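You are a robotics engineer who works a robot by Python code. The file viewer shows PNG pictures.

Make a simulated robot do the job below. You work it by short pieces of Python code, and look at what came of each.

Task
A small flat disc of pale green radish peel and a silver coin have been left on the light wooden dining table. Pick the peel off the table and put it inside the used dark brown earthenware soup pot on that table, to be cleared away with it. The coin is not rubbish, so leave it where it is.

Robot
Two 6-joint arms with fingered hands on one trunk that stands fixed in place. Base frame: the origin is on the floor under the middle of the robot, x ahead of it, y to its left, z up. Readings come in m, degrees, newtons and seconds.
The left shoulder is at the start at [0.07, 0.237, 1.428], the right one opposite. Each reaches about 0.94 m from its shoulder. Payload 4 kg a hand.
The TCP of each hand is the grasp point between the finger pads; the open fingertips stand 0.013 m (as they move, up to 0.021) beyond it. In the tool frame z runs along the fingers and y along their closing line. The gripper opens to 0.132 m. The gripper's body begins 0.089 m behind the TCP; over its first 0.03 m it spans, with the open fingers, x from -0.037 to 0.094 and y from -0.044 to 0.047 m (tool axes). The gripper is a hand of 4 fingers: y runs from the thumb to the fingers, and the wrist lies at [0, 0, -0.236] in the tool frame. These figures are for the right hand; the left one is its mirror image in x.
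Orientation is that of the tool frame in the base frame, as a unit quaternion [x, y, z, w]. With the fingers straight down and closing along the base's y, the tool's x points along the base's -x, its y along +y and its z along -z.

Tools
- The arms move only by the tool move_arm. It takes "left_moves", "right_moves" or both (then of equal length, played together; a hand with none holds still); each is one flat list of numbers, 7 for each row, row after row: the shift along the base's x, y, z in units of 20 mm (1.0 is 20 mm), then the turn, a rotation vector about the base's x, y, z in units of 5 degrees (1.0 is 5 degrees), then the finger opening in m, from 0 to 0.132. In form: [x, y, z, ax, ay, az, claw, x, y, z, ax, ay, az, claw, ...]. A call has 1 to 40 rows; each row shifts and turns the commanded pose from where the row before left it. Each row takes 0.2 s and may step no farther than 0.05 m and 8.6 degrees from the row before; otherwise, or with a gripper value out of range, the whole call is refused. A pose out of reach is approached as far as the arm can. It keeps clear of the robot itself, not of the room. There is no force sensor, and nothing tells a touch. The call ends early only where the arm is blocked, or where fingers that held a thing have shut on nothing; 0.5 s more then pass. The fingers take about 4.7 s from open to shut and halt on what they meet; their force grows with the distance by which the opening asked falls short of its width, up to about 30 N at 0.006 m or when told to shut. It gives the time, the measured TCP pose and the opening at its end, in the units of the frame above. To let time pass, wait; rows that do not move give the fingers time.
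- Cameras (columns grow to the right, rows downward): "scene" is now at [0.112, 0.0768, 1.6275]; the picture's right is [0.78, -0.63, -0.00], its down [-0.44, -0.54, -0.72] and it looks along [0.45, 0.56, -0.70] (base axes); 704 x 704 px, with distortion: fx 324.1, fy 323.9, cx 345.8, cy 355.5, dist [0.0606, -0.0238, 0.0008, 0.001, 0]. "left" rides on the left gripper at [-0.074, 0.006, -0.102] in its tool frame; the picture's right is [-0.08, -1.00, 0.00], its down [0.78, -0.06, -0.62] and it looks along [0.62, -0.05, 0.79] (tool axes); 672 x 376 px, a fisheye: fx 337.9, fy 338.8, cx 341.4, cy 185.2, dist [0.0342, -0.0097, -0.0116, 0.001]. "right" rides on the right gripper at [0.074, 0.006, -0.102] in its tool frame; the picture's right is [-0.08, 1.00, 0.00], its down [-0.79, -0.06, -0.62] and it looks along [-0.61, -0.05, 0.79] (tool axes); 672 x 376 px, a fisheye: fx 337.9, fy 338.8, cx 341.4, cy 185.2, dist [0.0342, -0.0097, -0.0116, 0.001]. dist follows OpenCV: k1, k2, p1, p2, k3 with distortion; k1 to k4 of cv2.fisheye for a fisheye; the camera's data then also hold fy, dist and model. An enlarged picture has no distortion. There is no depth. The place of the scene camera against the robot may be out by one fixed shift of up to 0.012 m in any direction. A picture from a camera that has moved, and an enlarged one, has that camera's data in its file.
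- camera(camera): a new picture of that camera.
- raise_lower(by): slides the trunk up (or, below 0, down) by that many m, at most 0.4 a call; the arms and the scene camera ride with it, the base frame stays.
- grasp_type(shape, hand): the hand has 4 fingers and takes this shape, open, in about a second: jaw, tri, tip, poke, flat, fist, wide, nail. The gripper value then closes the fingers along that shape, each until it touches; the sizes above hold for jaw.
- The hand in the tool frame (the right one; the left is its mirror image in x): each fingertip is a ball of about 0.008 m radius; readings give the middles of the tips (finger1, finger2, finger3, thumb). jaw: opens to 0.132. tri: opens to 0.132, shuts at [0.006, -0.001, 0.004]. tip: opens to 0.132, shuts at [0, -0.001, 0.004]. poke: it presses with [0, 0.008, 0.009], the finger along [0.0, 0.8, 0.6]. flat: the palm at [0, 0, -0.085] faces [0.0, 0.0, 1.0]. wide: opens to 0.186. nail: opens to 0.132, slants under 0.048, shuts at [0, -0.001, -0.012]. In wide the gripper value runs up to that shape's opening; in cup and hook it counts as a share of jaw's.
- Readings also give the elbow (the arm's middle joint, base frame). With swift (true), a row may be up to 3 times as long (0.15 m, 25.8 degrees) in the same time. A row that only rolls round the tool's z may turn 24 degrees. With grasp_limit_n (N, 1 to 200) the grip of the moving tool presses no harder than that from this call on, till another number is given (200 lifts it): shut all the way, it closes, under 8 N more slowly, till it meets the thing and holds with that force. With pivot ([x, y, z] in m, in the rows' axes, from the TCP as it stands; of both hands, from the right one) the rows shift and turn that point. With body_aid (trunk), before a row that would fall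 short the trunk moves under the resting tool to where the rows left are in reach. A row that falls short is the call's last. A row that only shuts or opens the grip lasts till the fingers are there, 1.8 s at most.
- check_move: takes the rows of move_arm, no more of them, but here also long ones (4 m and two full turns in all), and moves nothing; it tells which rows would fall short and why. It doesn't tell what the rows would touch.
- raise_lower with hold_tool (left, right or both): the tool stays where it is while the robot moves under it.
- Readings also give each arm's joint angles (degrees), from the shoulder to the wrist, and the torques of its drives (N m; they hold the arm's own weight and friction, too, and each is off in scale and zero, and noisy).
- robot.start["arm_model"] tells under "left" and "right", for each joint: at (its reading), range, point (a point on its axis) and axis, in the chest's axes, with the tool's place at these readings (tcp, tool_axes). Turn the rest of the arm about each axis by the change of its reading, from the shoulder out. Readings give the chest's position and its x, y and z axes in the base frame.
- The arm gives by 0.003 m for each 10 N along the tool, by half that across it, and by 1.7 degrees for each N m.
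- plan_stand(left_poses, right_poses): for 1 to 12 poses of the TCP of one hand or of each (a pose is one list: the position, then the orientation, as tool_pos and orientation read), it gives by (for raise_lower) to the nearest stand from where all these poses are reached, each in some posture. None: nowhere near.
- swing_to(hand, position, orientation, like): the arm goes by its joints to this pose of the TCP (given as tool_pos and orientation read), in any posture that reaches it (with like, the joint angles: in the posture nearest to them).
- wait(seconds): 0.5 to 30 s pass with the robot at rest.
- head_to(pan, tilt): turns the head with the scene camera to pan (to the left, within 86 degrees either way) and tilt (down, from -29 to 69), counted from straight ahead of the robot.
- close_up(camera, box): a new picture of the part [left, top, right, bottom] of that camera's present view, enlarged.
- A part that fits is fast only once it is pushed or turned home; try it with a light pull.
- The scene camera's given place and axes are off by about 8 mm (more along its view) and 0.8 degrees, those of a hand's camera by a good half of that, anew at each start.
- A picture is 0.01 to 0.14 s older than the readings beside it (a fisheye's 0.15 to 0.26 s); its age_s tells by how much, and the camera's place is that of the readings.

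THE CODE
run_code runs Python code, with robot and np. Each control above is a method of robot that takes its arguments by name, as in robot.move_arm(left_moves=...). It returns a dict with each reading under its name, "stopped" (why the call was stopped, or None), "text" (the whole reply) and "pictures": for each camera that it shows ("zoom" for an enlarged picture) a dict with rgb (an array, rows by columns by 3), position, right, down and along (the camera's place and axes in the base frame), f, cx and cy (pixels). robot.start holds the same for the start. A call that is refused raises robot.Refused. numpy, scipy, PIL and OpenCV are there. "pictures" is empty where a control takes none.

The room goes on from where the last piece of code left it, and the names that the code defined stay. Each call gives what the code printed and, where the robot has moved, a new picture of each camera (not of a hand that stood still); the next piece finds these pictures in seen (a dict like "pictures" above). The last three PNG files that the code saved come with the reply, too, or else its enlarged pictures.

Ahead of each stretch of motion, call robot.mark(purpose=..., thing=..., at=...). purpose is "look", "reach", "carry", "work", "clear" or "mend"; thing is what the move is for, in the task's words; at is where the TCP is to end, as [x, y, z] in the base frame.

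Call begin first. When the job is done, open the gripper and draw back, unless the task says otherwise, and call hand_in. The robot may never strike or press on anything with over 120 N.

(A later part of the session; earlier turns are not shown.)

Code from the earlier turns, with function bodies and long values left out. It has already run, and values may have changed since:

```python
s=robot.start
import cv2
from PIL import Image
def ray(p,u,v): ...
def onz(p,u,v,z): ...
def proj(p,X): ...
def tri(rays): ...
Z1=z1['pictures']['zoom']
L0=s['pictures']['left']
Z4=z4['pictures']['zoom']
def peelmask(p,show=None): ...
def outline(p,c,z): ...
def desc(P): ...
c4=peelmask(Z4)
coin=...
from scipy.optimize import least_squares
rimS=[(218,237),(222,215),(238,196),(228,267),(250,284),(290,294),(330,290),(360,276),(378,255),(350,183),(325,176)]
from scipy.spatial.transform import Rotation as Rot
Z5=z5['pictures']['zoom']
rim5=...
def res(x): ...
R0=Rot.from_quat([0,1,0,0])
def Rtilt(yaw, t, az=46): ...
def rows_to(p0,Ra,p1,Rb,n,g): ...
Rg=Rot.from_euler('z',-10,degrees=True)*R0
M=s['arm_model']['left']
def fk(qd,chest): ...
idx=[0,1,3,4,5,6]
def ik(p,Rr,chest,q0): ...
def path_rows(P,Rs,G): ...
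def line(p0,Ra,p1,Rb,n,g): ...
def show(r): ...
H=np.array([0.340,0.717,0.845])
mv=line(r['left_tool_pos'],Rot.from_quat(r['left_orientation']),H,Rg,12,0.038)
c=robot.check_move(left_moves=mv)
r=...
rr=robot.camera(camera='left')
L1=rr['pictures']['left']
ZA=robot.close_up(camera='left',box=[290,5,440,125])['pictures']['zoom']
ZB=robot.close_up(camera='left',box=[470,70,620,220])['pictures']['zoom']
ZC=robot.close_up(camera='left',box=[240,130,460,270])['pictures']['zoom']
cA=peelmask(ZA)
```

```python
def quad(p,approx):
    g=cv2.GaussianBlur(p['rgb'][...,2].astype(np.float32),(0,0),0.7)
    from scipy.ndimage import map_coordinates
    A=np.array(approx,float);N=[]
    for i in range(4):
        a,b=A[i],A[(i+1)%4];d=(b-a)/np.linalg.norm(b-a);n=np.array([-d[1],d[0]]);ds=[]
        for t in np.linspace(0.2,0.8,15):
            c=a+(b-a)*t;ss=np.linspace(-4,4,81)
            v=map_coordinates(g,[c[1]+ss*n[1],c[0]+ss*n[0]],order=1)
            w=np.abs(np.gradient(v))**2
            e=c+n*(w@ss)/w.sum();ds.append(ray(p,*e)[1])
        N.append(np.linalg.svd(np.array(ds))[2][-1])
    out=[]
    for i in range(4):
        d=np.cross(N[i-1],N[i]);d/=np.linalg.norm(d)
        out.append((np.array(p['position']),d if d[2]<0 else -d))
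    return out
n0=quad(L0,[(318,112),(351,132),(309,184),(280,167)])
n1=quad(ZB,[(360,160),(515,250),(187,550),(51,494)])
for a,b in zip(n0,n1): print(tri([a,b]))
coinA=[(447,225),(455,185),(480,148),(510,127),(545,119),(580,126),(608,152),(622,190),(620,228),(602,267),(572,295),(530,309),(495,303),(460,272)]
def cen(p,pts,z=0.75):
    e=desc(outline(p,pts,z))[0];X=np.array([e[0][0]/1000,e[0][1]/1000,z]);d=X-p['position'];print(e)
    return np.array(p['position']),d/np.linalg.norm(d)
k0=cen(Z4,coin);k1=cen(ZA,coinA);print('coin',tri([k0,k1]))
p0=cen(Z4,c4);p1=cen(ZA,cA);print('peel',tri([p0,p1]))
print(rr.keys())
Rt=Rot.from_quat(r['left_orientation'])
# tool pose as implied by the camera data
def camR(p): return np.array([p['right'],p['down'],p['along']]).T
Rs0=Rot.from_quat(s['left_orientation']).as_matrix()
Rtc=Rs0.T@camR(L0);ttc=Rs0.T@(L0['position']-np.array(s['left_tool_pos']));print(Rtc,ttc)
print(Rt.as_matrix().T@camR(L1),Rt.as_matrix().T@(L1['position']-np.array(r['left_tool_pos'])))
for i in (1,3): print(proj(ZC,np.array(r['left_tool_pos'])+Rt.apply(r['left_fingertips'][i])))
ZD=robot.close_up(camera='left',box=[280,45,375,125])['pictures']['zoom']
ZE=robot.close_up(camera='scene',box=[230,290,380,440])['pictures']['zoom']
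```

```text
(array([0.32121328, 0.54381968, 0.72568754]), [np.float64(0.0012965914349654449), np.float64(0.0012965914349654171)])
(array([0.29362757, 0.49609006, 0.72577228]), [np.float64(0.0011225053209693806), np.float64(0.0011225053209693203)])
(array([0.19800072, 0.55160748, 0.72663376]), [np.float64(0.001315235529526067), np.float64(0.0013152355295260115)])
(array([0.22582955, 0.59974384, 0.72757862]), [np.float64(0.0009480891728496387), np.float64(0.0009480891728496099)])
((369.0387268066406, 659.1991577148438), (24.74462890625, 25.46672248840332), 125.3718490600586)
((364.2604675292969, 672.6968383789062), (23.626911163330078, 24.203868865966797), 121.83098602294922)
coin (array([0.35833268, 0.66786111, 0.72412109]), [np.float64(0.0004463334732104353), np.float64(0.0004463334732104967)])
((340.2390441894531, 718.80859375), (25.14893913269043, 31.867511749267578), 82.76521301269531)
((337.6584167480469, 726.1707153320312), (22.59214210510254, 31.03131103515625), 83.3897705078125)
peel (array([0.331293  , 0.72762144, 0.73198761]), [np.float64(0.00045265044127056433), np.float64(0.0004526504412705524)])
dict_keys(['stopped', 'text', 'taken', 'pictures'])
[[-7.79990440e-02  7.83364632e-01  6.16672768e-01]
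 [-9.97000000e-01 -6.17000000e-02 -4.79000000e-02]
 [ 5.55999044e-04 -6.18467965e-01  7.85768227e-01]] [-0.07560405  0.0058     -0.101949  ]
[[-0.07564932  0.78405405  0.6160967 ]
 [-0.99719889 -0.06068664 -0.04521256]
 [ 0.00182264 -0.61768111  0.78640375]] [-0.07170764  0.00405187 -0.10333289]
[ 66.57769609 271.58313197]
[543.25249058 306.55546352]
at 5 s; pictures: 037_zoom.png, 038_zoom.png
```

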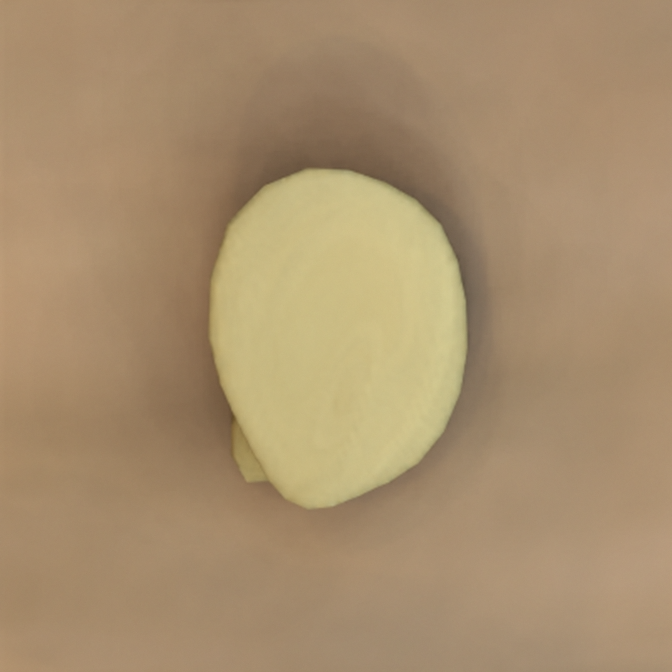

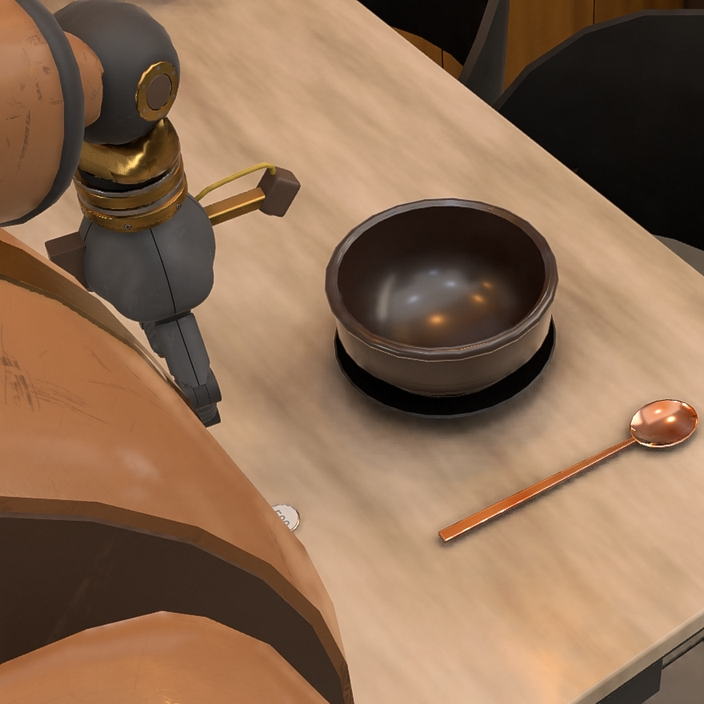

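```python
def toolcam(p,dt=np.zeros(3),dr=np.zeros(3)):
    q=dict(p);Rm=Rot.from_rotvec(dr).as_matrix()@Rtc
    q['position']=np.array([-0.074,0.006,-0.102])+dt;q['right'],q['down'],q['along']=Rm.T
    return q
def overlay(p,tips,box,sc,dt=np.zeros(3),dr=np.zeros(3),rad=(0.008,0.008,0.008,0.009)):
    q=toolcam(p,dt,dr);x0,y0,x1,y1=box
    im=(255*(p['rgb'][y0:y1,x0:x1]/255.)**0.6).astype(np.uint8)
    im=cv2.resize(im,None,fx=sc,fy=sc,interpolation=cv2.INTER_CUBIC)
    for t,ra in zip(tips,rad):
        t=np.array(t);d=t-q['position'];d/=np.linalg.norm(d);a=np.cross(d,[1,0,0]);a/=np.linalg.norm(a);b=np.cross(d,a)
        for th in np.linspace(0,6.28,40):
            u,v=proj(q,t+ra*(a*np.cos(th)+b*np.sin(th)))
            cv2.circle(im,(int((u-x0+.5)*sc),int((v-y0+.5)*sc)),1,(0,255,0),-1)
    return im
Image.fromarray(overlay(L0,s['left_fingertips'],(80,70,600,290),3)).save('o0.png')
Image.fromarray(overlay(L1,r['left_fingertips'],(40,90,560,310),3)).save('o1.png')
Image.fromarray(overlay(ZC,r['left_fingertips'],(0,180,672,480),2)).save('o2.png')
print(ZC['f'])
```

```text
978.6
at 5 s; pictures: o0.png, o1.png, o2.png
```

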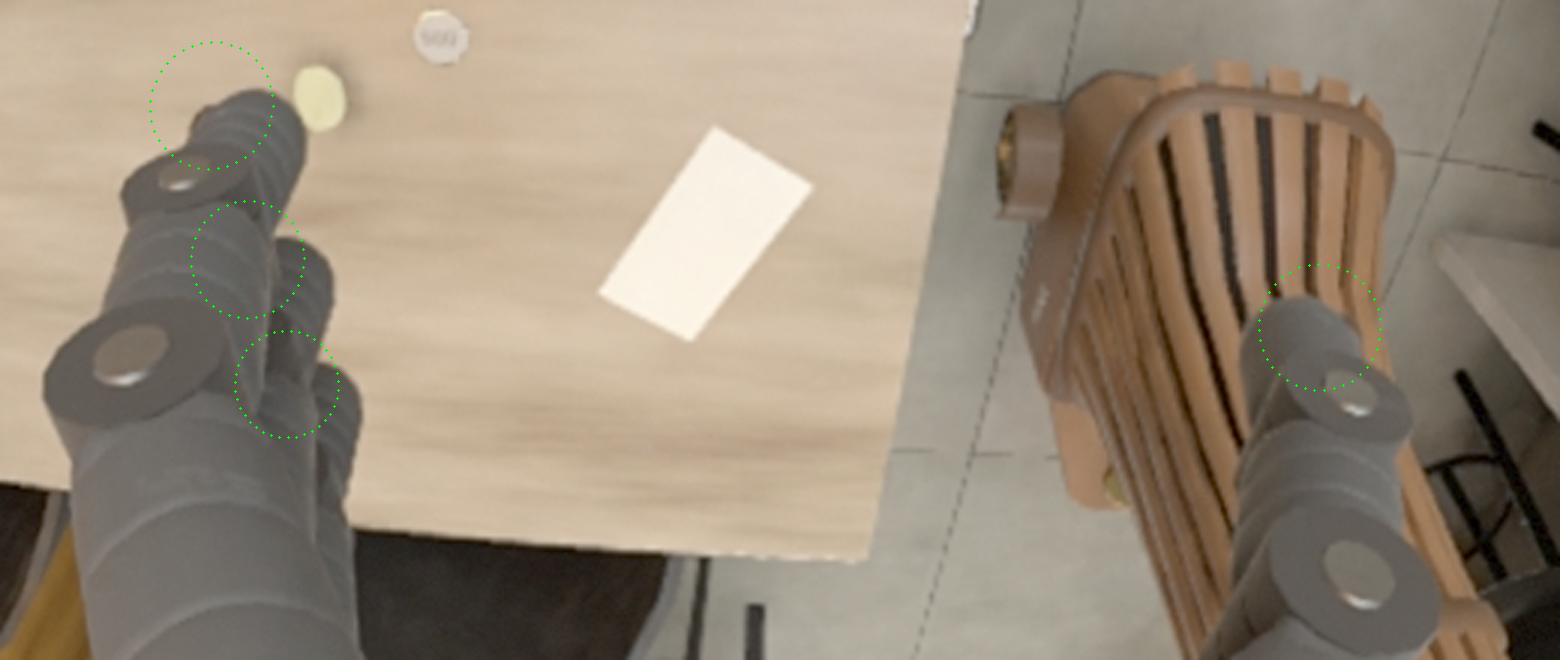

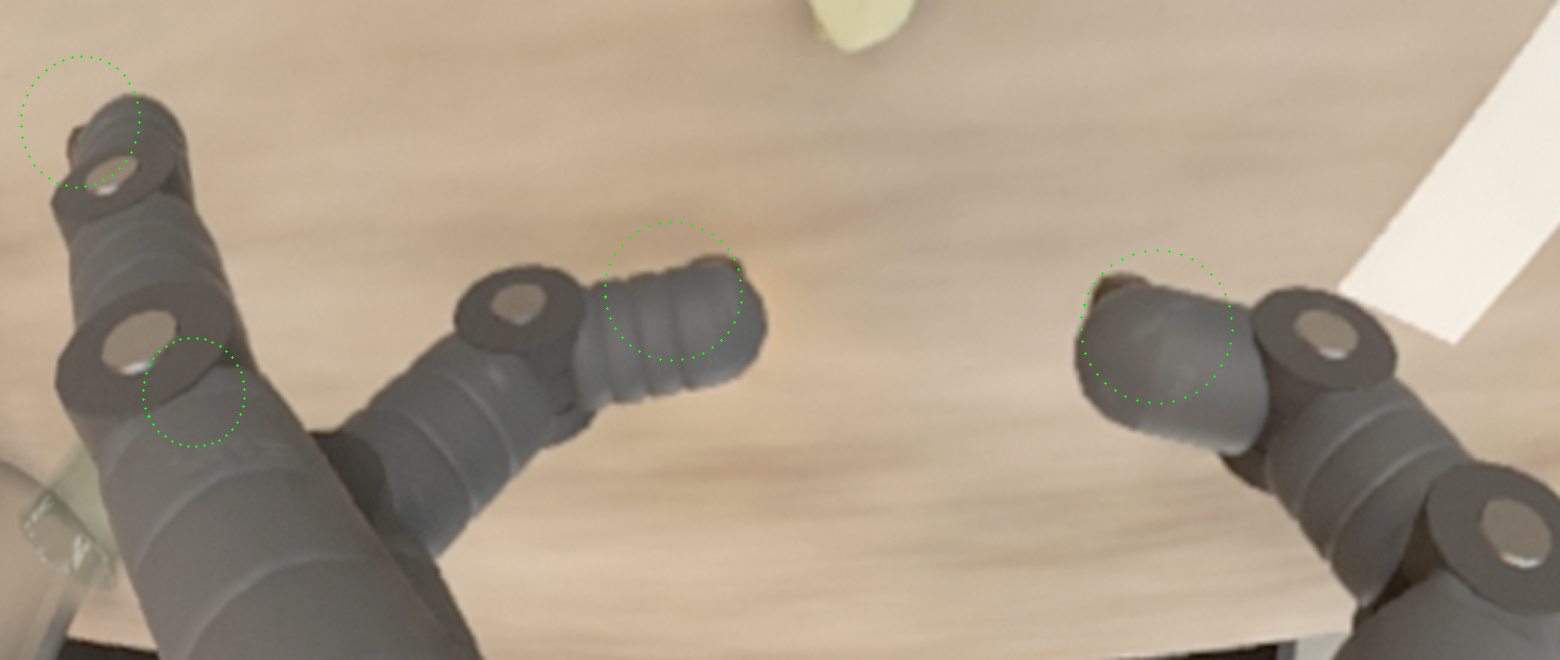

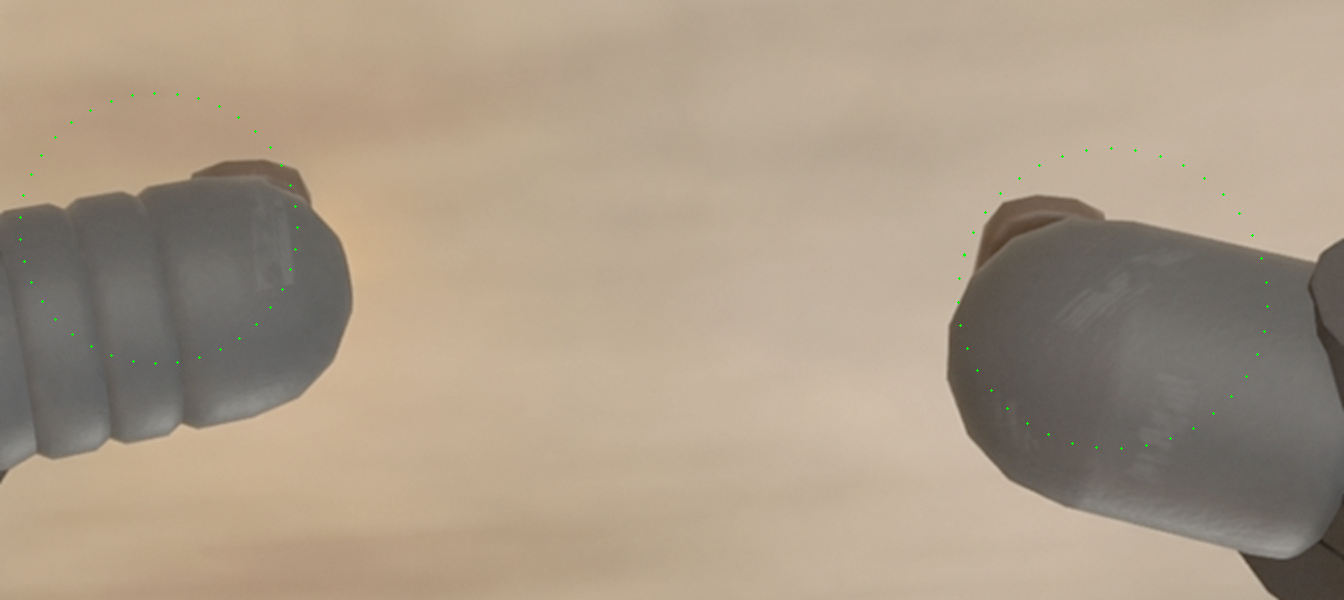

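```python
def un(pts,o,sc): return [((u+.5)/sc-.5+o[0],(v+.5)/sc-.5+o[1]) for u,v in pts]
jt=np.array([[-0.023,0.0742,0.005],[0,0.0742,0.005],[0.023,0.0742,0.005],[0,-0.076,0.004]]);nt=np.array(r['left_fingertips'])
obs=[(L0,jt[0],0,un([(235,95),(258,89),(280,95),(298,113),(305,137)],(80,70),3)),
(L0,jt[1],0,un([(290,237),(312,243),(328,262),(333,283)],(80,70),3)),
(L0,jt[2],0,un([(328,363),(348,372),(360,395)],(80,70),3)),
(L0,jt[3],1,un([(1241,345),(1250,320),(1275,300),(1302,295),(1328,303)],(80,70),3)),
(L1,nt[0],0,un([(105,105),(135,95),(162,103),(180,125),(186,145)],(40,90),3)),
(ZC,nt[1],0,un([(250,178),(312,210),(342,245),(352,298),(335,360),(300,397),(255,415)],(0,180),2)),
(ZC,nt[3],1,un([(1090,219),(1020,237),(975,270),(950,325),(948,375),(968,435),(1008,479),(1070,506)],(0,180),2))]
def fix(p,x):
    # apply a mount error (tool axes) to a left-camera picture
    q=dict(p);Rw=camR(p)@np.linalg.inv(Rtc)
    q['position']=p['position']+Rw@x[:3]
    q['right'],q['down'],q['along']=(Rw@Rot.from_rotvec(x[3:6]).as_matrix()@Rtc).T
    return q
def fixray(p,ry,x):
    q=fix(p,x);d=camR(q)@np.linalg.inv(camR(p))@ry[1];return q['position'],d/np.linalg.norm(d)
pairs=list(zip(n0,n1))+[(k0,k1)]
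def resc(x):
    out=[]
    for p,t,k,pts in obs:
        q=toolcam(p,x[:3],x[3:6])
        for u,v in pts:
            o,d=ray(q,u,v);out.append((np.linalg.norm(np.cross(t-o,d))-x[6+k])/0.0005)
    out+=list(x[:3]/0.006)+list(x[3:6]/np.radians(0.35))
    for a,b in pairs:
        X,e=tri([fixray(L0,a,x),fixray(L1,b,x)]);out+=[e[0]/0.001,(X[2]-x[8])/0.0015]
    return out
fc=least_squares(resc,[0,0,0,0,0,0,0.008,0.009,0.726]);X=fc.x
print(X[:3],np.degrees(X[3:6]),X[6:],np.round(fc.fun,1))
for a,b in pairs+[(p0,p1)]: print(tri([fixray(L0,a,X),fixray(L1,b,X)]))
for z in (0.79,0.80,0.81,0.82):
    print(z,desc(outline(fix(Z5,X),rim5,z))[0])
print(onz(fix(L0,X),287,26,0.732))
rimE=[(326,278),(335,248),(362,221),(400,204),(445,198),(490,204),(528,222),(552,250),(558,278),(548,310),(520,338),(480,356),(435,361),(385,353),(345,328)]
for z in (0.79,0.80,0.81,0.82):
    print(z,desc(outline(ZE,rimE,z))[0],desc(outline(Z1,rimS,z))[0])
print('scene coin',onz(ZE,283,518,0.731),'spoon',onz(ZE,442,537,0.732))
```

```text
[-0.00855467  0.00285452 -0.00358343] [-0.00653573  0.07134057 -0.24035402] [0.00783757 0.00981172 0.73135042] [-1.1 -0.4 -0.3 -0.7 -1.3 -0.6 -0.1 -0.7 -1.3 -0.6 -0.  -0.8 -0.6  0.3
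  0.4  0.4 -0.   0.2  1.1  1.5  1.   0.5 -0.1  0.3  1.   1.   0.9  0.6
 -0.1 -0.9 -0.1  0.8  0.6  0.3  0.1 -0.3 -0.9 -1.4  0.5 -0.6 -0.   0.2
 -0.7  0.7 -0.2  0.5 -0.3  0.6  0.3  0.3  1.   0.1 -0.7]
(array([0.33057982, 0.54585202, 0.7309837 ]), [np.float64(0.0006628281807212247), np.float64(0.0006628281807211598)])
(array([0.30324927, 0.49815461, 0.73093022]), [np.float64(0.0004628436257282387), np.float64(0.0004628436257281683)])
(array([0.20768919, 0.55292158, 0.73176542]), [np.float64(0.0006150199485947433), np.float64(0.0006150199485947849)])
(array([0.23528908, 0.60100364, 0.73278583]), [np.float64(0.00025640409079180507), np.float64(0.0002564040907918537)])
(array([0.36726119, 0.66936716, 0.73028692]), [np.float64(8.867851734657741e-05), np.float64(8.867851734656318e-05)])
(array([0.34042892, 0.72836454, 0.73864777]), [np.float64(0.00011479008221033273), np.float64(0.00011479008221033689)])
0.79 ((549.17724609375, 740.5164794921875), (172.30734252929688, 181.52777099609375), 3.6225616931915283)
0.8 ((548.6994018554688, 734.5791015625), (167.4440460205078, 176.4042205810547), 3.6225485801696777)
0.81 ((548.2215576171875, 728.6417236328125), (162.58071899414062, 171.28065490722656), 3.622683048248291)
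0.82 ((547.7437133789062, 722.704345703125), (157.7174072265625, 166.1571044921875), 3.6224541664123535)
[0.44531399 0.58869546 0.732     ]
0.79 ((565.8965454101562, 760.6920166015625), (169.72662353515625, 175.48416137695312), 153.4974822998047) ((565.4949951171875, 758.2813720703125), (170.58648681640625, 171.15380859375), 155.43112182617188)
0.8 ((559.9069213867188, 751.669921875), (167.48687744140625, 173.16845703125), 153.49777221679688) ((560.0801391601562, 750.1443481445312), (168.54959106445312, 169.11019897460938), 155.42807006835938)
0.81 ((553.917236328125, 742.6478881835938), (165.24716186523438, 170.85275268554688), 153.49758911132812) ((554.665283203125, 742.0072021484375), (166.51275634765625, 167.0665740966797), 155.42713928222656)
0.82 ((547.9275512695312, 733.6257934570312), (163.0074462890625, 168.5370635986328), 153.49769592285156) ((549.2503662109375, 733.8701171875), (164.4758758544922, 165.02294921875), 155.4302520751953)
scene coin [0.37611129 0.68584103 0.731     ] spoon [0.44985077 0.60528887 0.732     ]
at 5 s; pictures: none, as the robot has not moved
```

```python
cur=np.array([0.3405,0.718,0.846])
P2=np.array([0.3404,0.7284,0.757]);Rg2=Rot.from_euler('z',-6,degrees=True)*R0
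robot.mark(purpose='reach',thing='radish peel',at=[0.3404,0.7284,0.727])
r2=robot.move_arm(left_moves=line(cur,Rg,P2,Rg2,6,0.038));show(r2)
L2=robot.camera(camera='left')['pictures']['left'];print(L2['position'])
ZF=robot.close_up(camera='left',box=[250,70,450,250])['pictures']['zoom']
ZG=robot.close_up(camera='left',box=[400,20,540,150])['pictures']['zoom']
```

```text
stopped None
clock 7.1
left_tool_pos [0.3402, 0.7276, 0.7566]
left_orientation [0.054, 0.999, 0.0, 0.0]
left_grip_width 0.038
left_fingertips [[-0.0225, 0.1031, -0.0139], [-0.0001, 0.0273, -0.0113], [0.0238, 0.1035, -0.0129], [-0.0003, -0.0294, -0.0127]]
left_joint angles [0.1, 54.1, 0.0, 49.1, 61.3, -67.3, 48.6]
left_joint torques [6.77, 20.13, -0.16, 2.91, 0.02, 0.2, -0.1]
chest position [0.0005, 0.0002, 1.3479]
[0.4128 0.7243 0.8596]
at 7 s; pictures: scene, left, 041_zoom.png, 042_zoom.png
```

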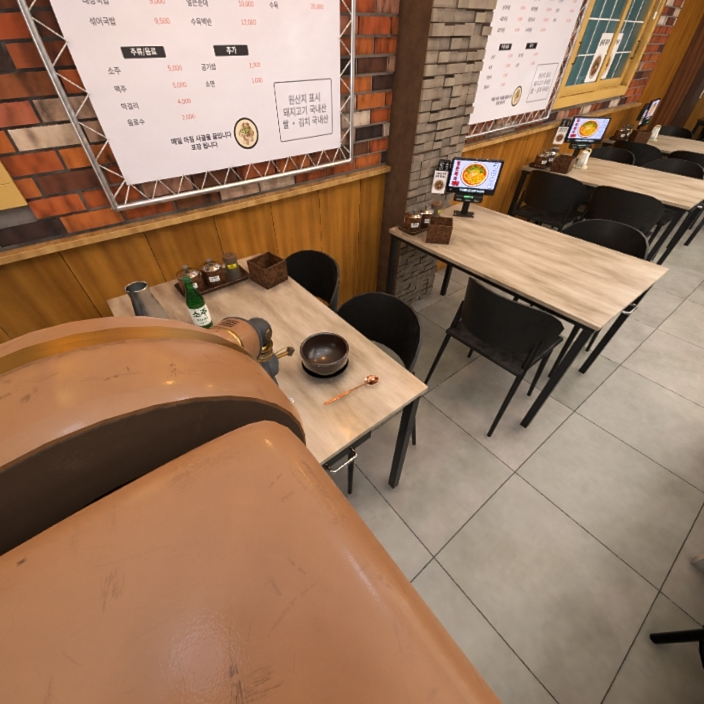

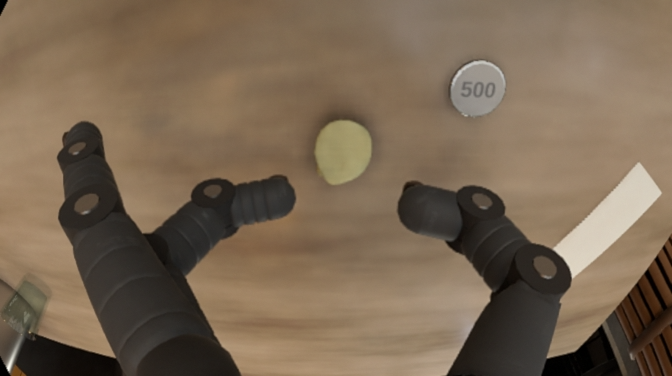

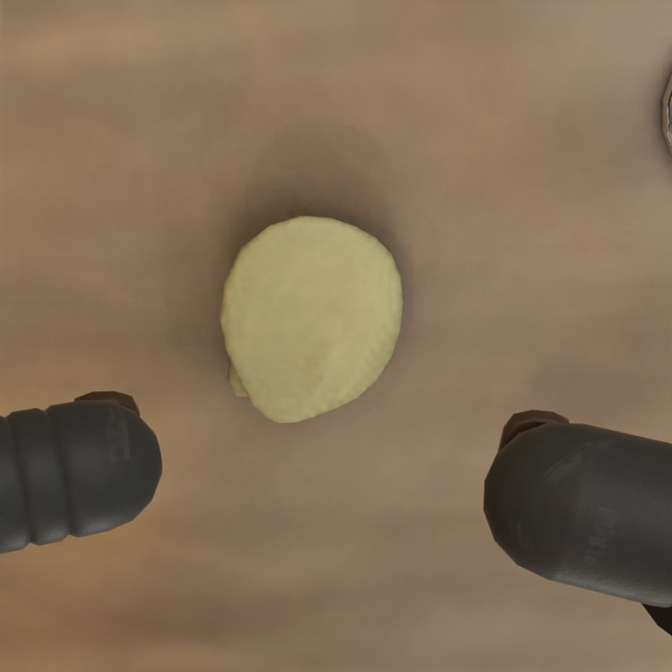

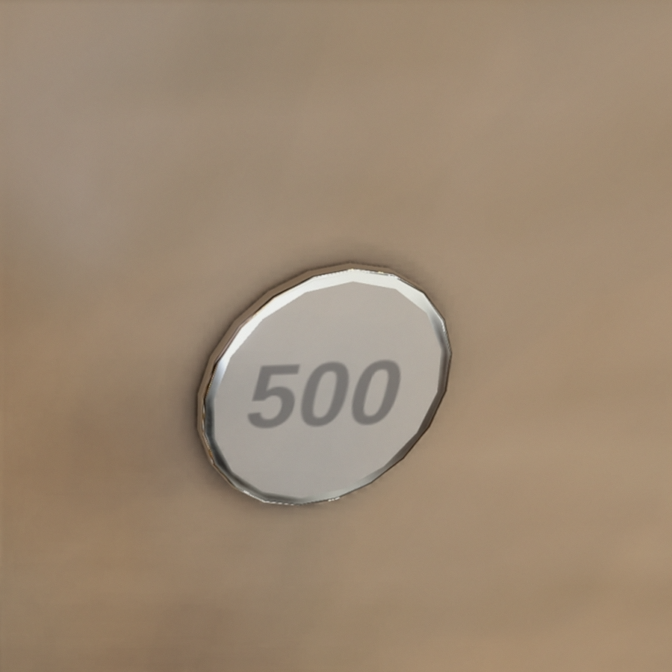

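```python
cF=peelmask(ZF)
coinG=[(197,400),(209,356),(238,315),(275,287),(312,270),(352,263),(392,271),(425,293),(446,323),(452,357),(444,400),(421,440),(385,475),(340,499),(295,505),(258,501),(222,474),(201,437)]
F=fix(ZF,X);G=fix(ZG,X)
p2=cen(F,cF,0.737);k2=cen(G,coinG,0.731)
print('coin',tri([fixray(L0,k0,X),fixray(L1,k1,X),k2]),tri([fixray(L1,k1,X),k2]))
print('peel',tri([fixray(L0,p0,X),fixray(L1,p1,X),p2]),tri([fixray(L1,p1,X),p2]))
for i,uv in ((0,(640,162)),(1,(662,194))): print(tri([fixray(L0,n0[i],X),fixray(L1,n1[i],X),ray(fix(L2,X),*uv)]))
D=fix(ZD,X)
for a,b in (((246,482),(236,396)),((312,508),(280,422)),((310,168),(300,216))): print('feat',tri([ray(D,*a),ray(F,*b)]))
# in the tool frame
T=toolcam(ZF,X[:3],X[3:6]);TG=toolcam(ZG,X[:3],X[3:6])
for z in (0.018,0.021,0.024,0.027):
    P=outline(T,cF,z);print(z,P.min(0).round(4),P.max(0).round(4),desc(P)[0],'coin',desc(outline(TG,coinG,z))[0][1])
for uv in ((133,396),(110,391),(515,412),(535,409)):
    o,d=ray(T,*uv);print([ (o+d*(xx-o[0])/d[0]).round(4) for xx in (-0.003,-0.005)])
```

```text
((340.62017822265625, 727.8819580078125), (24.470823287963867, 33.91438674926758), 79.98466491699219)
((369.0860900878906, 668.846923828125), (26.56694793701172, 27.77010154724121), 136.3270263671875)
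coin (array([0.3679999 , 0.66910818, 0.73094254]), [np.float64(0.0005300964700003993), np.float64(0.0006394573588443301), np.float64(0.0010707629452920847)]) (array([0.36810752, 0.66899308, 0.73040567]), [np.float64(0.0008388996787922194), np.float64(0.0008388996787921595)])
peel (array([0.34058049, 0.72824851, 0.73816537]), [np.float64(0.0005102767260289601), np.float64(0.0002614089086989359), np.float64(0.000762657016985964)]) (array([0.33934807, 0.72827242, 0.73521229]), [np.float64(0.00038043588776648417), np.float64(0.00038043588776657703)])
(array([0.33151041, 0.54594457, 0.73220584]), [np.float64(0.00036965368492957145), np.float64(0.001265205169310549), np.float64(0.0009489955135991777)])
(array([0.30388271, 0.4982818 , 0.73163501]), [np.float64(0.00025602407812722375), np.float64(0.0008440783493611614), np.float64(0.0006257610348834398)])
feat (array([0.32262482, 0.74055732, 0.72958805]), [np.float64(0.00033742408507900695), np.float64(0.0003374240850787525)])
feat (array([0.32156697, 0.73351546, 0.73507397]), [np.float64(0.0002566554261963664), np.float64(0.000256655426196299)])
feat (array([0.35571769, 0.7293881 , 0.73427575]), [np.float64(0.00027678023458575616), np.float64(0.0002767802345857477)])
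0.018 [-0.0191 -0.0108  0.018 ] [0.0145 0.0134 0.018 ] ((-2.9479899406433105, 1.410142183303833), (24.022409439086914, 33.35429763793945), 93.50775146484375) coin (24.886594772338867, 26.077220916748047)
0.021 [-0.0176 -0.0113  0.021 ] [0.0169 0.0135 0.021 ] ((-1.0155298709869385, 1.2294294834136963), (24.60555648803711, 34.163978576660156), 93.50775146484375) coin (25.490718841552734, 26.710243225097656)
0.024 [-0.016  -0.0117  0.024 ] [0.0193 0.0136 0.024 ] ((0.9169300198554993, 1.0487163066864014), (25.188703536987305, 34.973655700683594), 93.50775146484375) coin (26.0948429107666, 27.343273162841797)
0.027 [-0.0145 -0.0122  0.027 ] [0.0216 0.0137 0.027 ] ((2.8493902683258057, 0.868003249168396), (25.771848678588867, 35.78333282470703), 93.50775146484375) coin (26.69896697998047, 27.976299285888672)
[array([-0.003 ,  0.0235, -0.0013]), array([-0.005 ,  0.0231, -0.0039])]
[array([-0.003 ,  0.0264, -0.0006]), array([-0.005 ,  0.026 , -0.0032])]
[array([-0.003 , -0.0242,  0.0006]), array([-0.005 , -0.0233, -0.002 ])]
[array([-0.003 , -0.0269,  0.0016]), array([-0.005 , -0.026 , -0.0011])]
at 7 s; pictures: none, as the robot has not moved
```

```python
robot.mark(purpose='reach',thing='radish peel',at=[0.3405,0.729,0.7265])
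mv=[]
for dz,dy in ((-0.010,0.0006),(-0.009,0.0005),(-0.006,0),(-0.0035,0),(-0.002,0)):
    mv+=[0,dy/0.02,dz/0.02,0,0,0,0.038]
r3=robot.move_arm(left_moves=mv);show(r3)
ZH=robot.close_up(camera='left',box=[250,100,450,280])['pictures']['zoom'];print(ZH['position'])
```

```text
stopped None
clock 8.3
left_tool_pos [0.3403, 0.73, 0.726]
left_orientation [0.054, 0.999, 0.0, 0.0]
left_grip_width 0.0386
left_fingertips [[-0.0225, 0.1031, -0.0139], [0.0006, 0.0266, -0.0111], [0.0238, 0.1035, -0.0129], [0.0005, -0.0292, -0.0125]]
left_joint angles [7.0, 49.9, 0.0, 38.7, 56.9, -64.9, 42.5]
left_joint torques [7.8, 16.77, -0.3, 2.39, 0.03, 0.33, -0.13]
chest position [0.0003, -0.0003, 1.3479]
[0.4133 0.7269 0.8302]
at 8 s; pictures: scene, left, 045_zoom.png
```

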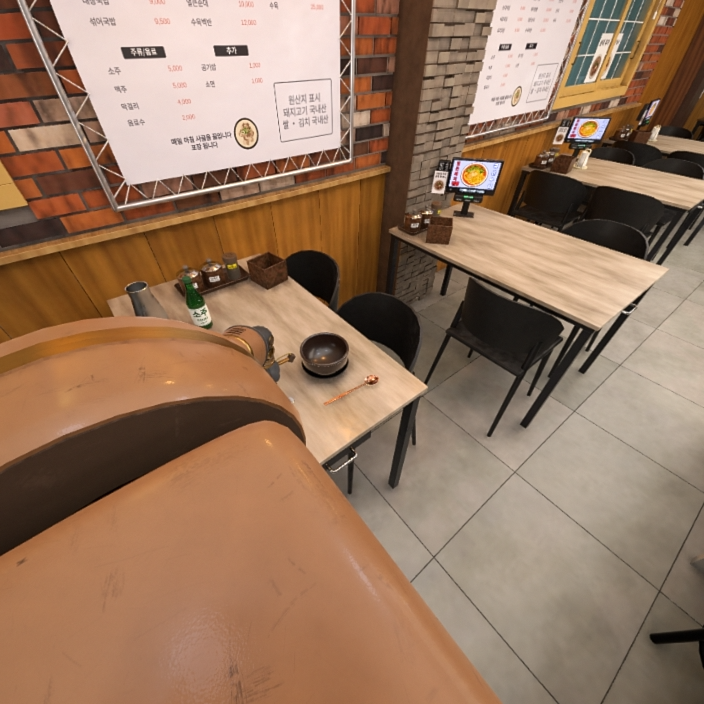

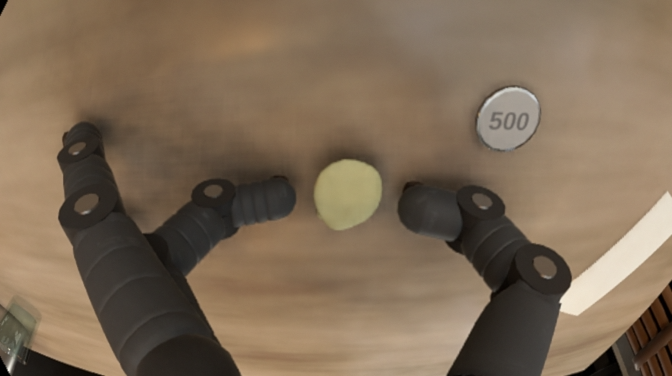

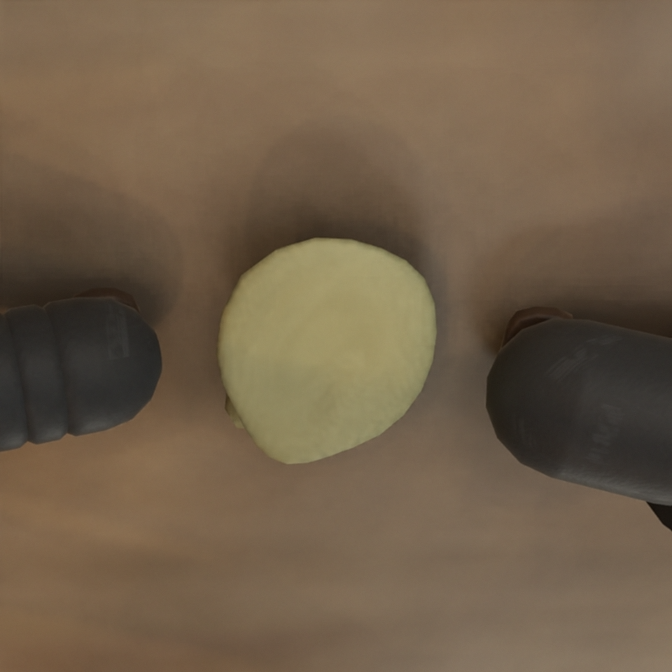

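```python
r4=robot.move_arm(left_moves=[0,0,0,0,0,0,0.0],grasp_limit_n=5);show(r4)
ZI=robot.close_up(camera='left',box=[250,100,450,280])['pictures']['zoom']
```

```text
stopped None
clock 10.1
left_tool_pos [0.3413, 0.7303, 0.728]
left_orientation [0.052, 0.999, 0.006, 0.001]
left_grip_width 0.0208
left_fingertips [[-0.0228, 0.0969, -0.0082], [-0.0004, 0.0161, -0.0112], [0.0239, 0.0975, -0.0078], [-0.0001, -0.021, -0.0134]]
left_joint angles [6.8, 49.9, 0.0, 39.2, 56.3, -64.7, 43.4]
left_joint torques [6.21, 15.47, -0.29, 1.36, 0.42, -0.54, -0.04]
chest position [0.0001, -0.0004, 1.3479]
at 10 s; pictures: scene, left, 048_zoom.png
```

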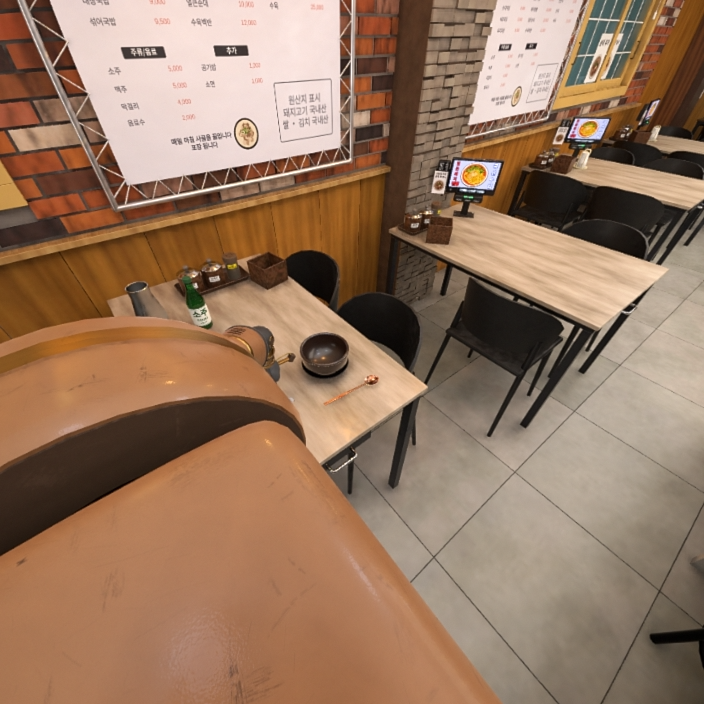

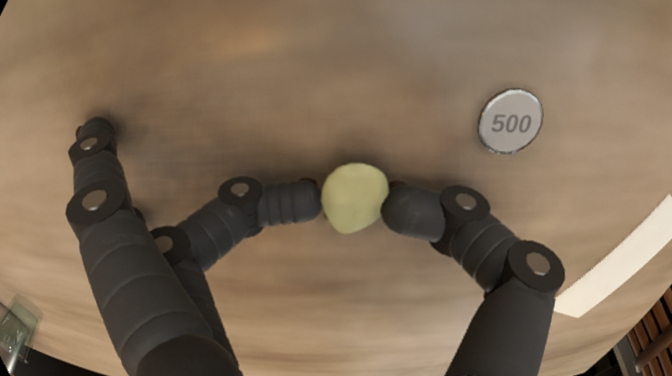

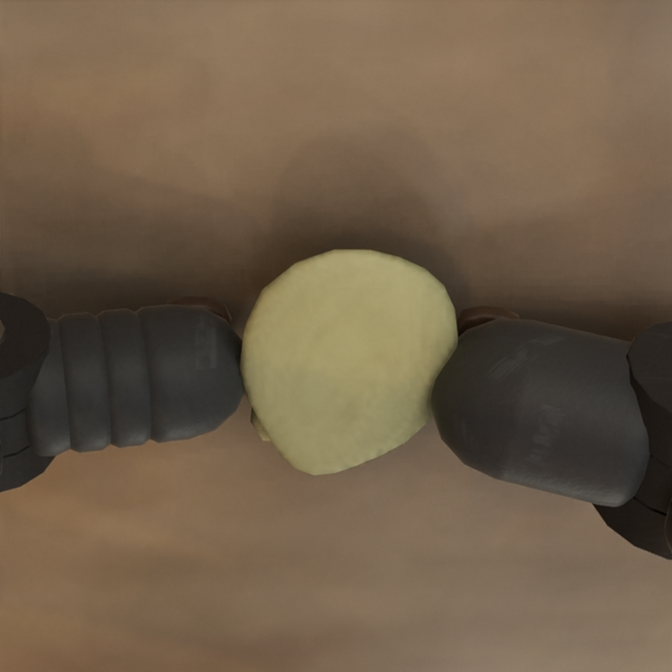

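```python
robot.mark(purpose='carry',thing='radish peel',at=[0.3405,0.729,0.7705])
mv=[]
for dz in (0.004,0.008,0.008,0.008,0.008,0.008): mv+=[0,0,dz/0.02,0,0,0,0.0]
r5=robot.move_arm(left_moves=mv);show(r5)
ZJ=robot.close_up(camera='left',box=[250,70,450,270])['pictures']['zoom']
ZK=robot.close_up(camera='left',box=[60,0,620,60])['pictures']['zoom']
```

```text
stopped None
clock 11.8
left_tool_pos [0.3397, 0.73, 0.7695]
left_orientation [0.05, 0.999, 0.0, -0.002]
left_grip_width 0.0205
left_fingertips [[-0.0235, 0.0917, -0.0026], [0.0, 0.0171, -0.0112], [0.0226, 0.0918, -0.0032], [-0.0001, -0.021, -0.0134]]
left_joint angles [-1.0, 55.5, 0.0, 51.0, 62.4, -68.4, 50.3]
left_joint torques [7.61, 19.97, -0.8, 2.52, 0.16, 0.06, -0.13]
chest position [0.0004, 0.0001, 1.3479]
at 12 s; pictures: scene, left, 051_zoom.png, 052_zoom.png
```

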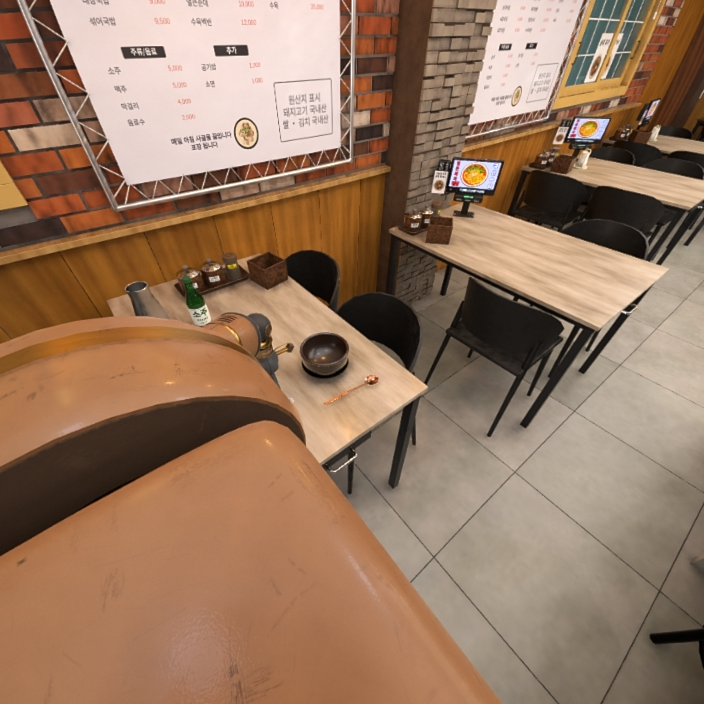

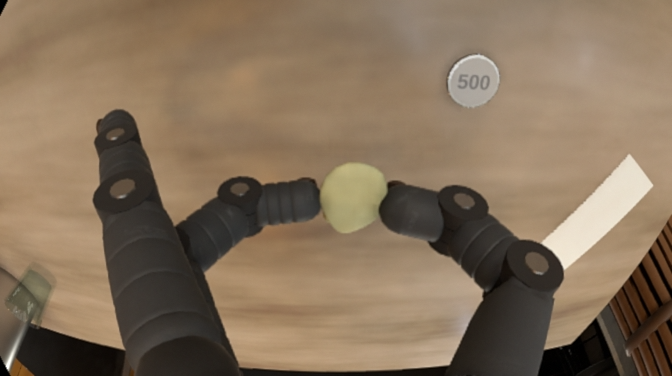

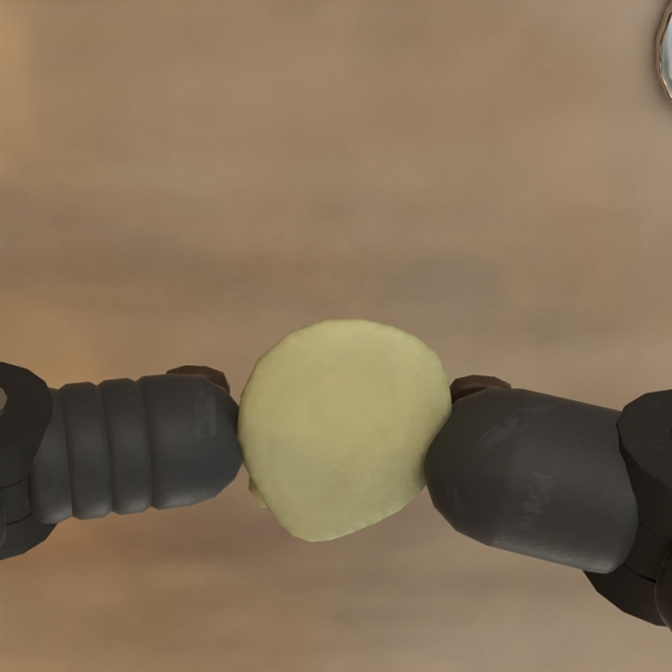

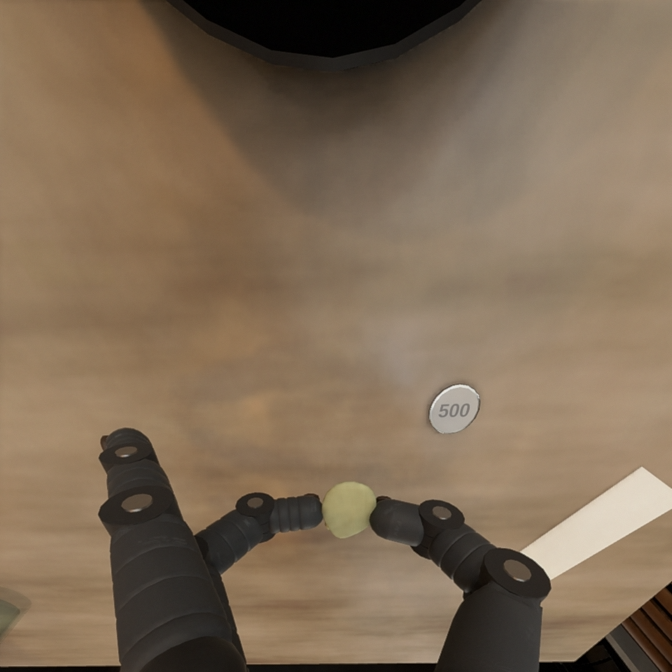

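```python
TL=toolcam(seen['left'],X[:3],X[3:6])
def onx(u,v,x):
    o,d=ray(TL,u,v);return o+d*(x-o[0])/d[0]
th1=onx(463,202,-0.012);th2=onx(535,264,-0.014);f21=onx(240,189,-0.009);f22=onx(166,245,-0.011);f11=onx(115,133,-0.032);f12=onx(123,188,-0.034)
th1o=onx(482,202,-0.012);th2o=onx(545,267,-0.014);f11o=onx(78,148,-0.032);f12o=onx(86,203,-0.034)
print(np.round([th1,th2,f21,f22,f11,f12,th1o,th2o,f11o,f12o],4))
def chain(pts,rads,x):
    o=[]
    for i in range(len(pts)-1):
        for t in np.linspace(0,1,6):
            p=np.array(pts[i])*(1-t)+np.array(pts[i+1])*t;o.append([x,p[1],p[2],rads[i]*(1-t)+rads[i+1]*t])
    return o
sp=chain([[0,-0.021,-0.013],th1,th2,[0,-0.03,-0.10]],[0.012,0.013,0.015,0.018],0)+chain([[0,-0.029,-0.013],th1o,th2o,[0,-0.03,-0.10]],[0.012,0.013,0.015,0.018],0)+chain([[0,0.017,-0.011],f21,f22,[0,0.035,-0.095]],[0.010,0.011,0.013,0.014],0)
for x in (-0.023,0.023):
    sp+=chain([[0,0.092,-0.003],f11,f12,[0,0.035,-0.095]],[0.009,0.011,0.013,0.014],x)+chain([[0,0.103,-0.013],f11o,f12o,[0,0.035,-0.095]],[0.009,0.011,0.013,0.014],x)
sp+=[[0.012,0,-0.005,0.007],[-0.012,0,-0.005,0.007],[-0.085,0.008,-0.108,0.02]]
sp=np.array(sp)
def potprof(zr,R=0.083):
    ri=R-0.009;a=np.linspace(0,np.pi/2,40)
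    inner=np.c_[ri*np.sin(a)**0.75,zr-(zr-0.75)*np.cos(a)**0.75]
    return np.r_[inner,np.c_[np.linspace(ri,R,5),[zr]*5],np.c_[[R]*20,np.linspace(zr,0.73,20)]]
def clear(p,Rr,c,zr,R=0.083):
    W=Rr.apply(sp[:,:3])+p;rz=np.c_[np.linalg.norm(W[:,:2]-c,axis=1),W[:,2]]
    return (np.linalg.norm(rz[:,None]-potprof(zr,R)[None],axis=2).min(1)-sp[:,3]).min()
C=np.array([0.548,0.726]);ch=np.array([0.0005,0.0002,1.3479])
for t in (15,20,25,30,35,40):
    Rr=Rtilt(-35,t,55);best=None
    for z in np.arange(0.84,0.76,-0.002):
        cl=[(clear(np.r_[C+o*np.array([np.cos(np.radians(55)),np.sin(np.radians(55))]),z],Rr,C,0.815),o) for o in np.arange(-0.01,0.04,0.002)]
        m=max(cl)
        if m[0]<0.009: break
        best=(z,m)
    p=np.r_[C+best[1][1]*np.array([np.cos(np.radians(55)),np.sin(np.radians(55))]),best[0]]
    print(t,best,ik(p,Rr,ch,r5['left_joint angles']))
```

```text
[[-0.012  -0.0392 -0.0208]
 [-0.014  -0.0548 -0.0502]
 [-0.009   0.0378 -0.0178]
 [-0.011   0.0533 -0.0474]
 [-0.032   0.0785 -0.0218]
 [-0.034   0.0577 -0.0505]
 [-0.012  -0.0469 -0.0202]
 [-0.014  -0.0581 -0.0515]
 [-0.032   0.0882 -0.0311]
 [-0.034   0.0654 -0.057 ]]
15 (np.float64(0.7899999999999999), (np.float64(0.00911186538973209), np.float64(0.022))) (array([ 46.82517644,  39.03132963,   0.        ,  10.22247284,
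        23.64070528, -49.18936958,  14.8395223 ]), np.float64(0.016742615549664778))
20 (np.float64(0.7859999999999999), (np.float64(0.009611853595642813), np.float64(0.024))) (array([ 45.7967346 ,  38.34684432,   0.        ,  10.22312141,
        22.1168285 , -44.82324843,  16.48823106]), np.float64(0.008989093088167855))
25 (np.float64(0.7819999999999999), (np.float64(0.01028541221185349), np.float64(0.026000000000000002))) (array([ 44.6447765 ,  37.57510987,   0.        ,  10.22352835,
        20.04161617, -40.10954016,  18.75078324]), np.float64(0.0020816282152568456))
30 (np.float64(0.7799999999999999), (np.float64(0.009346386897339104), np.float64(0.027999999999999997))) (array([ 34.6344652 ,  37.4986523 ,   0.        ,  24.40665972,
        18.44684009, -41.09485141,  26.8578438 ]), np.float64(6.024419089341833e-11))
35 (np.float64(0.7839999999999999), (np.float64(0.010036502794354104), np.float64(0.032))) (array([ 28.98065586,  37.50081198,   0.        ,  32.12421888,
        14.64463829, -39.40550773,  33.68086164]), np.float64(2.8432991767650364e-09))
40 (np.float64(0.7879999999999999), (np.float64(0.010179628216751785), np.float64(0.038))) (array([ 26.18897526,  37.15971745,   0.        ,  35.22856393,
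         9.18701644, -36.00646921,  39.81184471]), np.float64(2.861592980028287e-10))
at 12 s; pictures: none, as the robot has not moved
```

```python
Rp=Rtilt(-35,30,55)
A=np.array([0.3403,0.7295,0.7703]);HP=np.array([0.549,0.727,0.848])
B1=A+[0,0,0.11];B2=HP+[-0.09,0,0.04]
n=16;u=np.linspace(0,1,n+1);u=0.35*u+0.65*(3*u**2-2*u**3)
P=[(1-a)**3*A+3*(1-a)**2*a*B1+3*(1-a)*a*a*B2+a**3*HP for a in u]
rv=(Rp*Rg2.inv()).as_rotvec();Rs=[Rot.from_rotvec(rv*a)*Rg2 for a in u]
cl=[clear(p,Rr,C,0.82) for p,Rr in zip(P,Rs)];print(np.round(cl,3))
mv=path_rows(P,Rs,[0.0]*(n+1))
c=robot.check_move(left_moves=mv);print(c['text'])
if min(cl)>0.02 and 'every row is in reach' in c['text']:
    robot.mark(purpose='carry',thing='radish peel',at=HP.tolist())
    r6=robot.move_arm(left_moves=mv);show(r6)
    ZL=robot.close_up(camera='left',box=[130,0,560,200])['pictures']['zoom']
    ZM=robot.close_up(camera='scene',box=[255,280,385,410])['pictures']['zoom']
```

```text
[0.05  0.059 0.07  0.084 0.086 0.081 0.075 0.069 0.06  0.052 0.047 0.038
 0.032 0.025 0.021 0.02  0.019]
every row is in reach
left fingertips at the last pose, as now bent (base frame): [[0.613, 0.777, 0.896], [0.554, 0.734, 0.866], [0.575, 0.804, 0.896], [0.534, 0.706, 0.848]]
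at 12 s; pictures: scene
```

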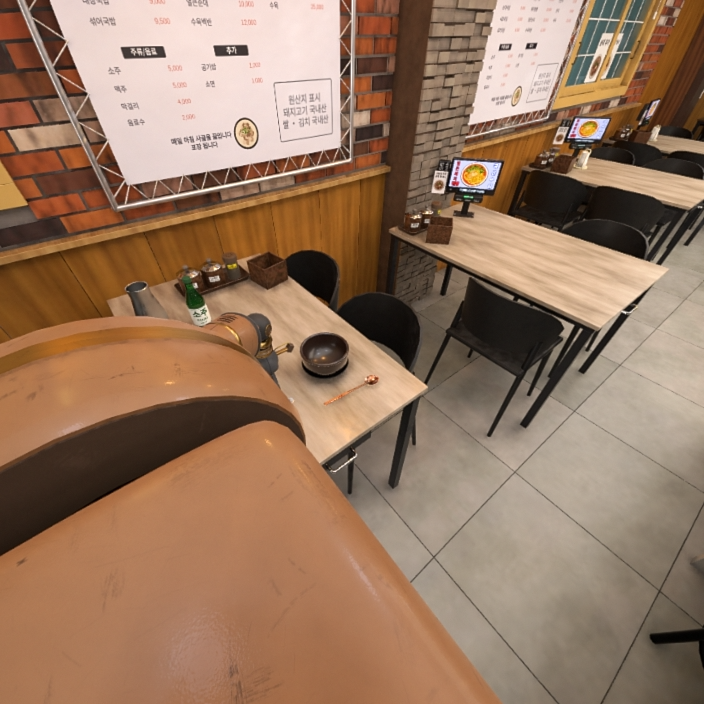

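```python
HP=np.array([0.553,0.732,0.855]);B1=A+[0,0,0.115];B2=HP+[-0.09,0,0.04]
P=[(1-a)**3*A+3*(1-a)**2*a*B1+3*(1-a)*a*a*B2+a**3*HP for a in u]
cl=[clear(p,Rr,C,0.82) for p,Rr in zip(P,Rs)];print(np.round(cl,3))
mv=path_rows(P,Rs,[0.0]*(n+1))
c=robot.check_move(left_moves=mv);print(c['text'])
if min(cl)>0.02 and 'every row is in reach' in c['text']:
    robot.mark(purpose='carry',thing='radish peel',at=HP.tolist())
    r6=robot.move_arm(left_moves=mv);show(r6)
    ZL=robot.close_up(camera='left',box=[170,0,600,200])['pictures']['zoom']
    ZM=robot.close_up(camera='scene',box=[255,280,385,410])['pictures']['zoom']
```

```text
[0.05  0.059 0.071 0.085 0.087 0.082 0.078 0.071 0.063 0.057 0.052 0.044
 0.038 0.032 0.03  0.029 0.029]
every row is in reach
left fingertips at the last pose, as now bent (base frame): [[0.617, 0.782, 0.903], [0.558, 0.739, 0.873], [0.579, 0.809, 0.903], [0.538, 0.711, 0.855]]
stopped None
clock 15.4
left_tool_pos [0.5537, 0.7322, 0.855]
left_orientation [0.29, 0.921, 0.247, 0.076]
left_grip_width 0.0205
left_fingertips [[-0.0235, 0.0917, -0.0026], [0.0, 0.0171, -0.0112], [0.0226, 0.0918, -0.0032], [-0.0001, -0.021, -0.0134]]
left_joint angles [18.5, 44.5, 0.0, 57.6, 23.4, -60.0, 38.6]
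left_joint torques [13.93, 15.34, -0.42, 5.43, -0.25, 0.53, -0.15]
chest position [0.0007, 0.0001, 1.3479]
at 15 s; pictures: scene, left, 058_zoom.png, 059_zoom.png
```

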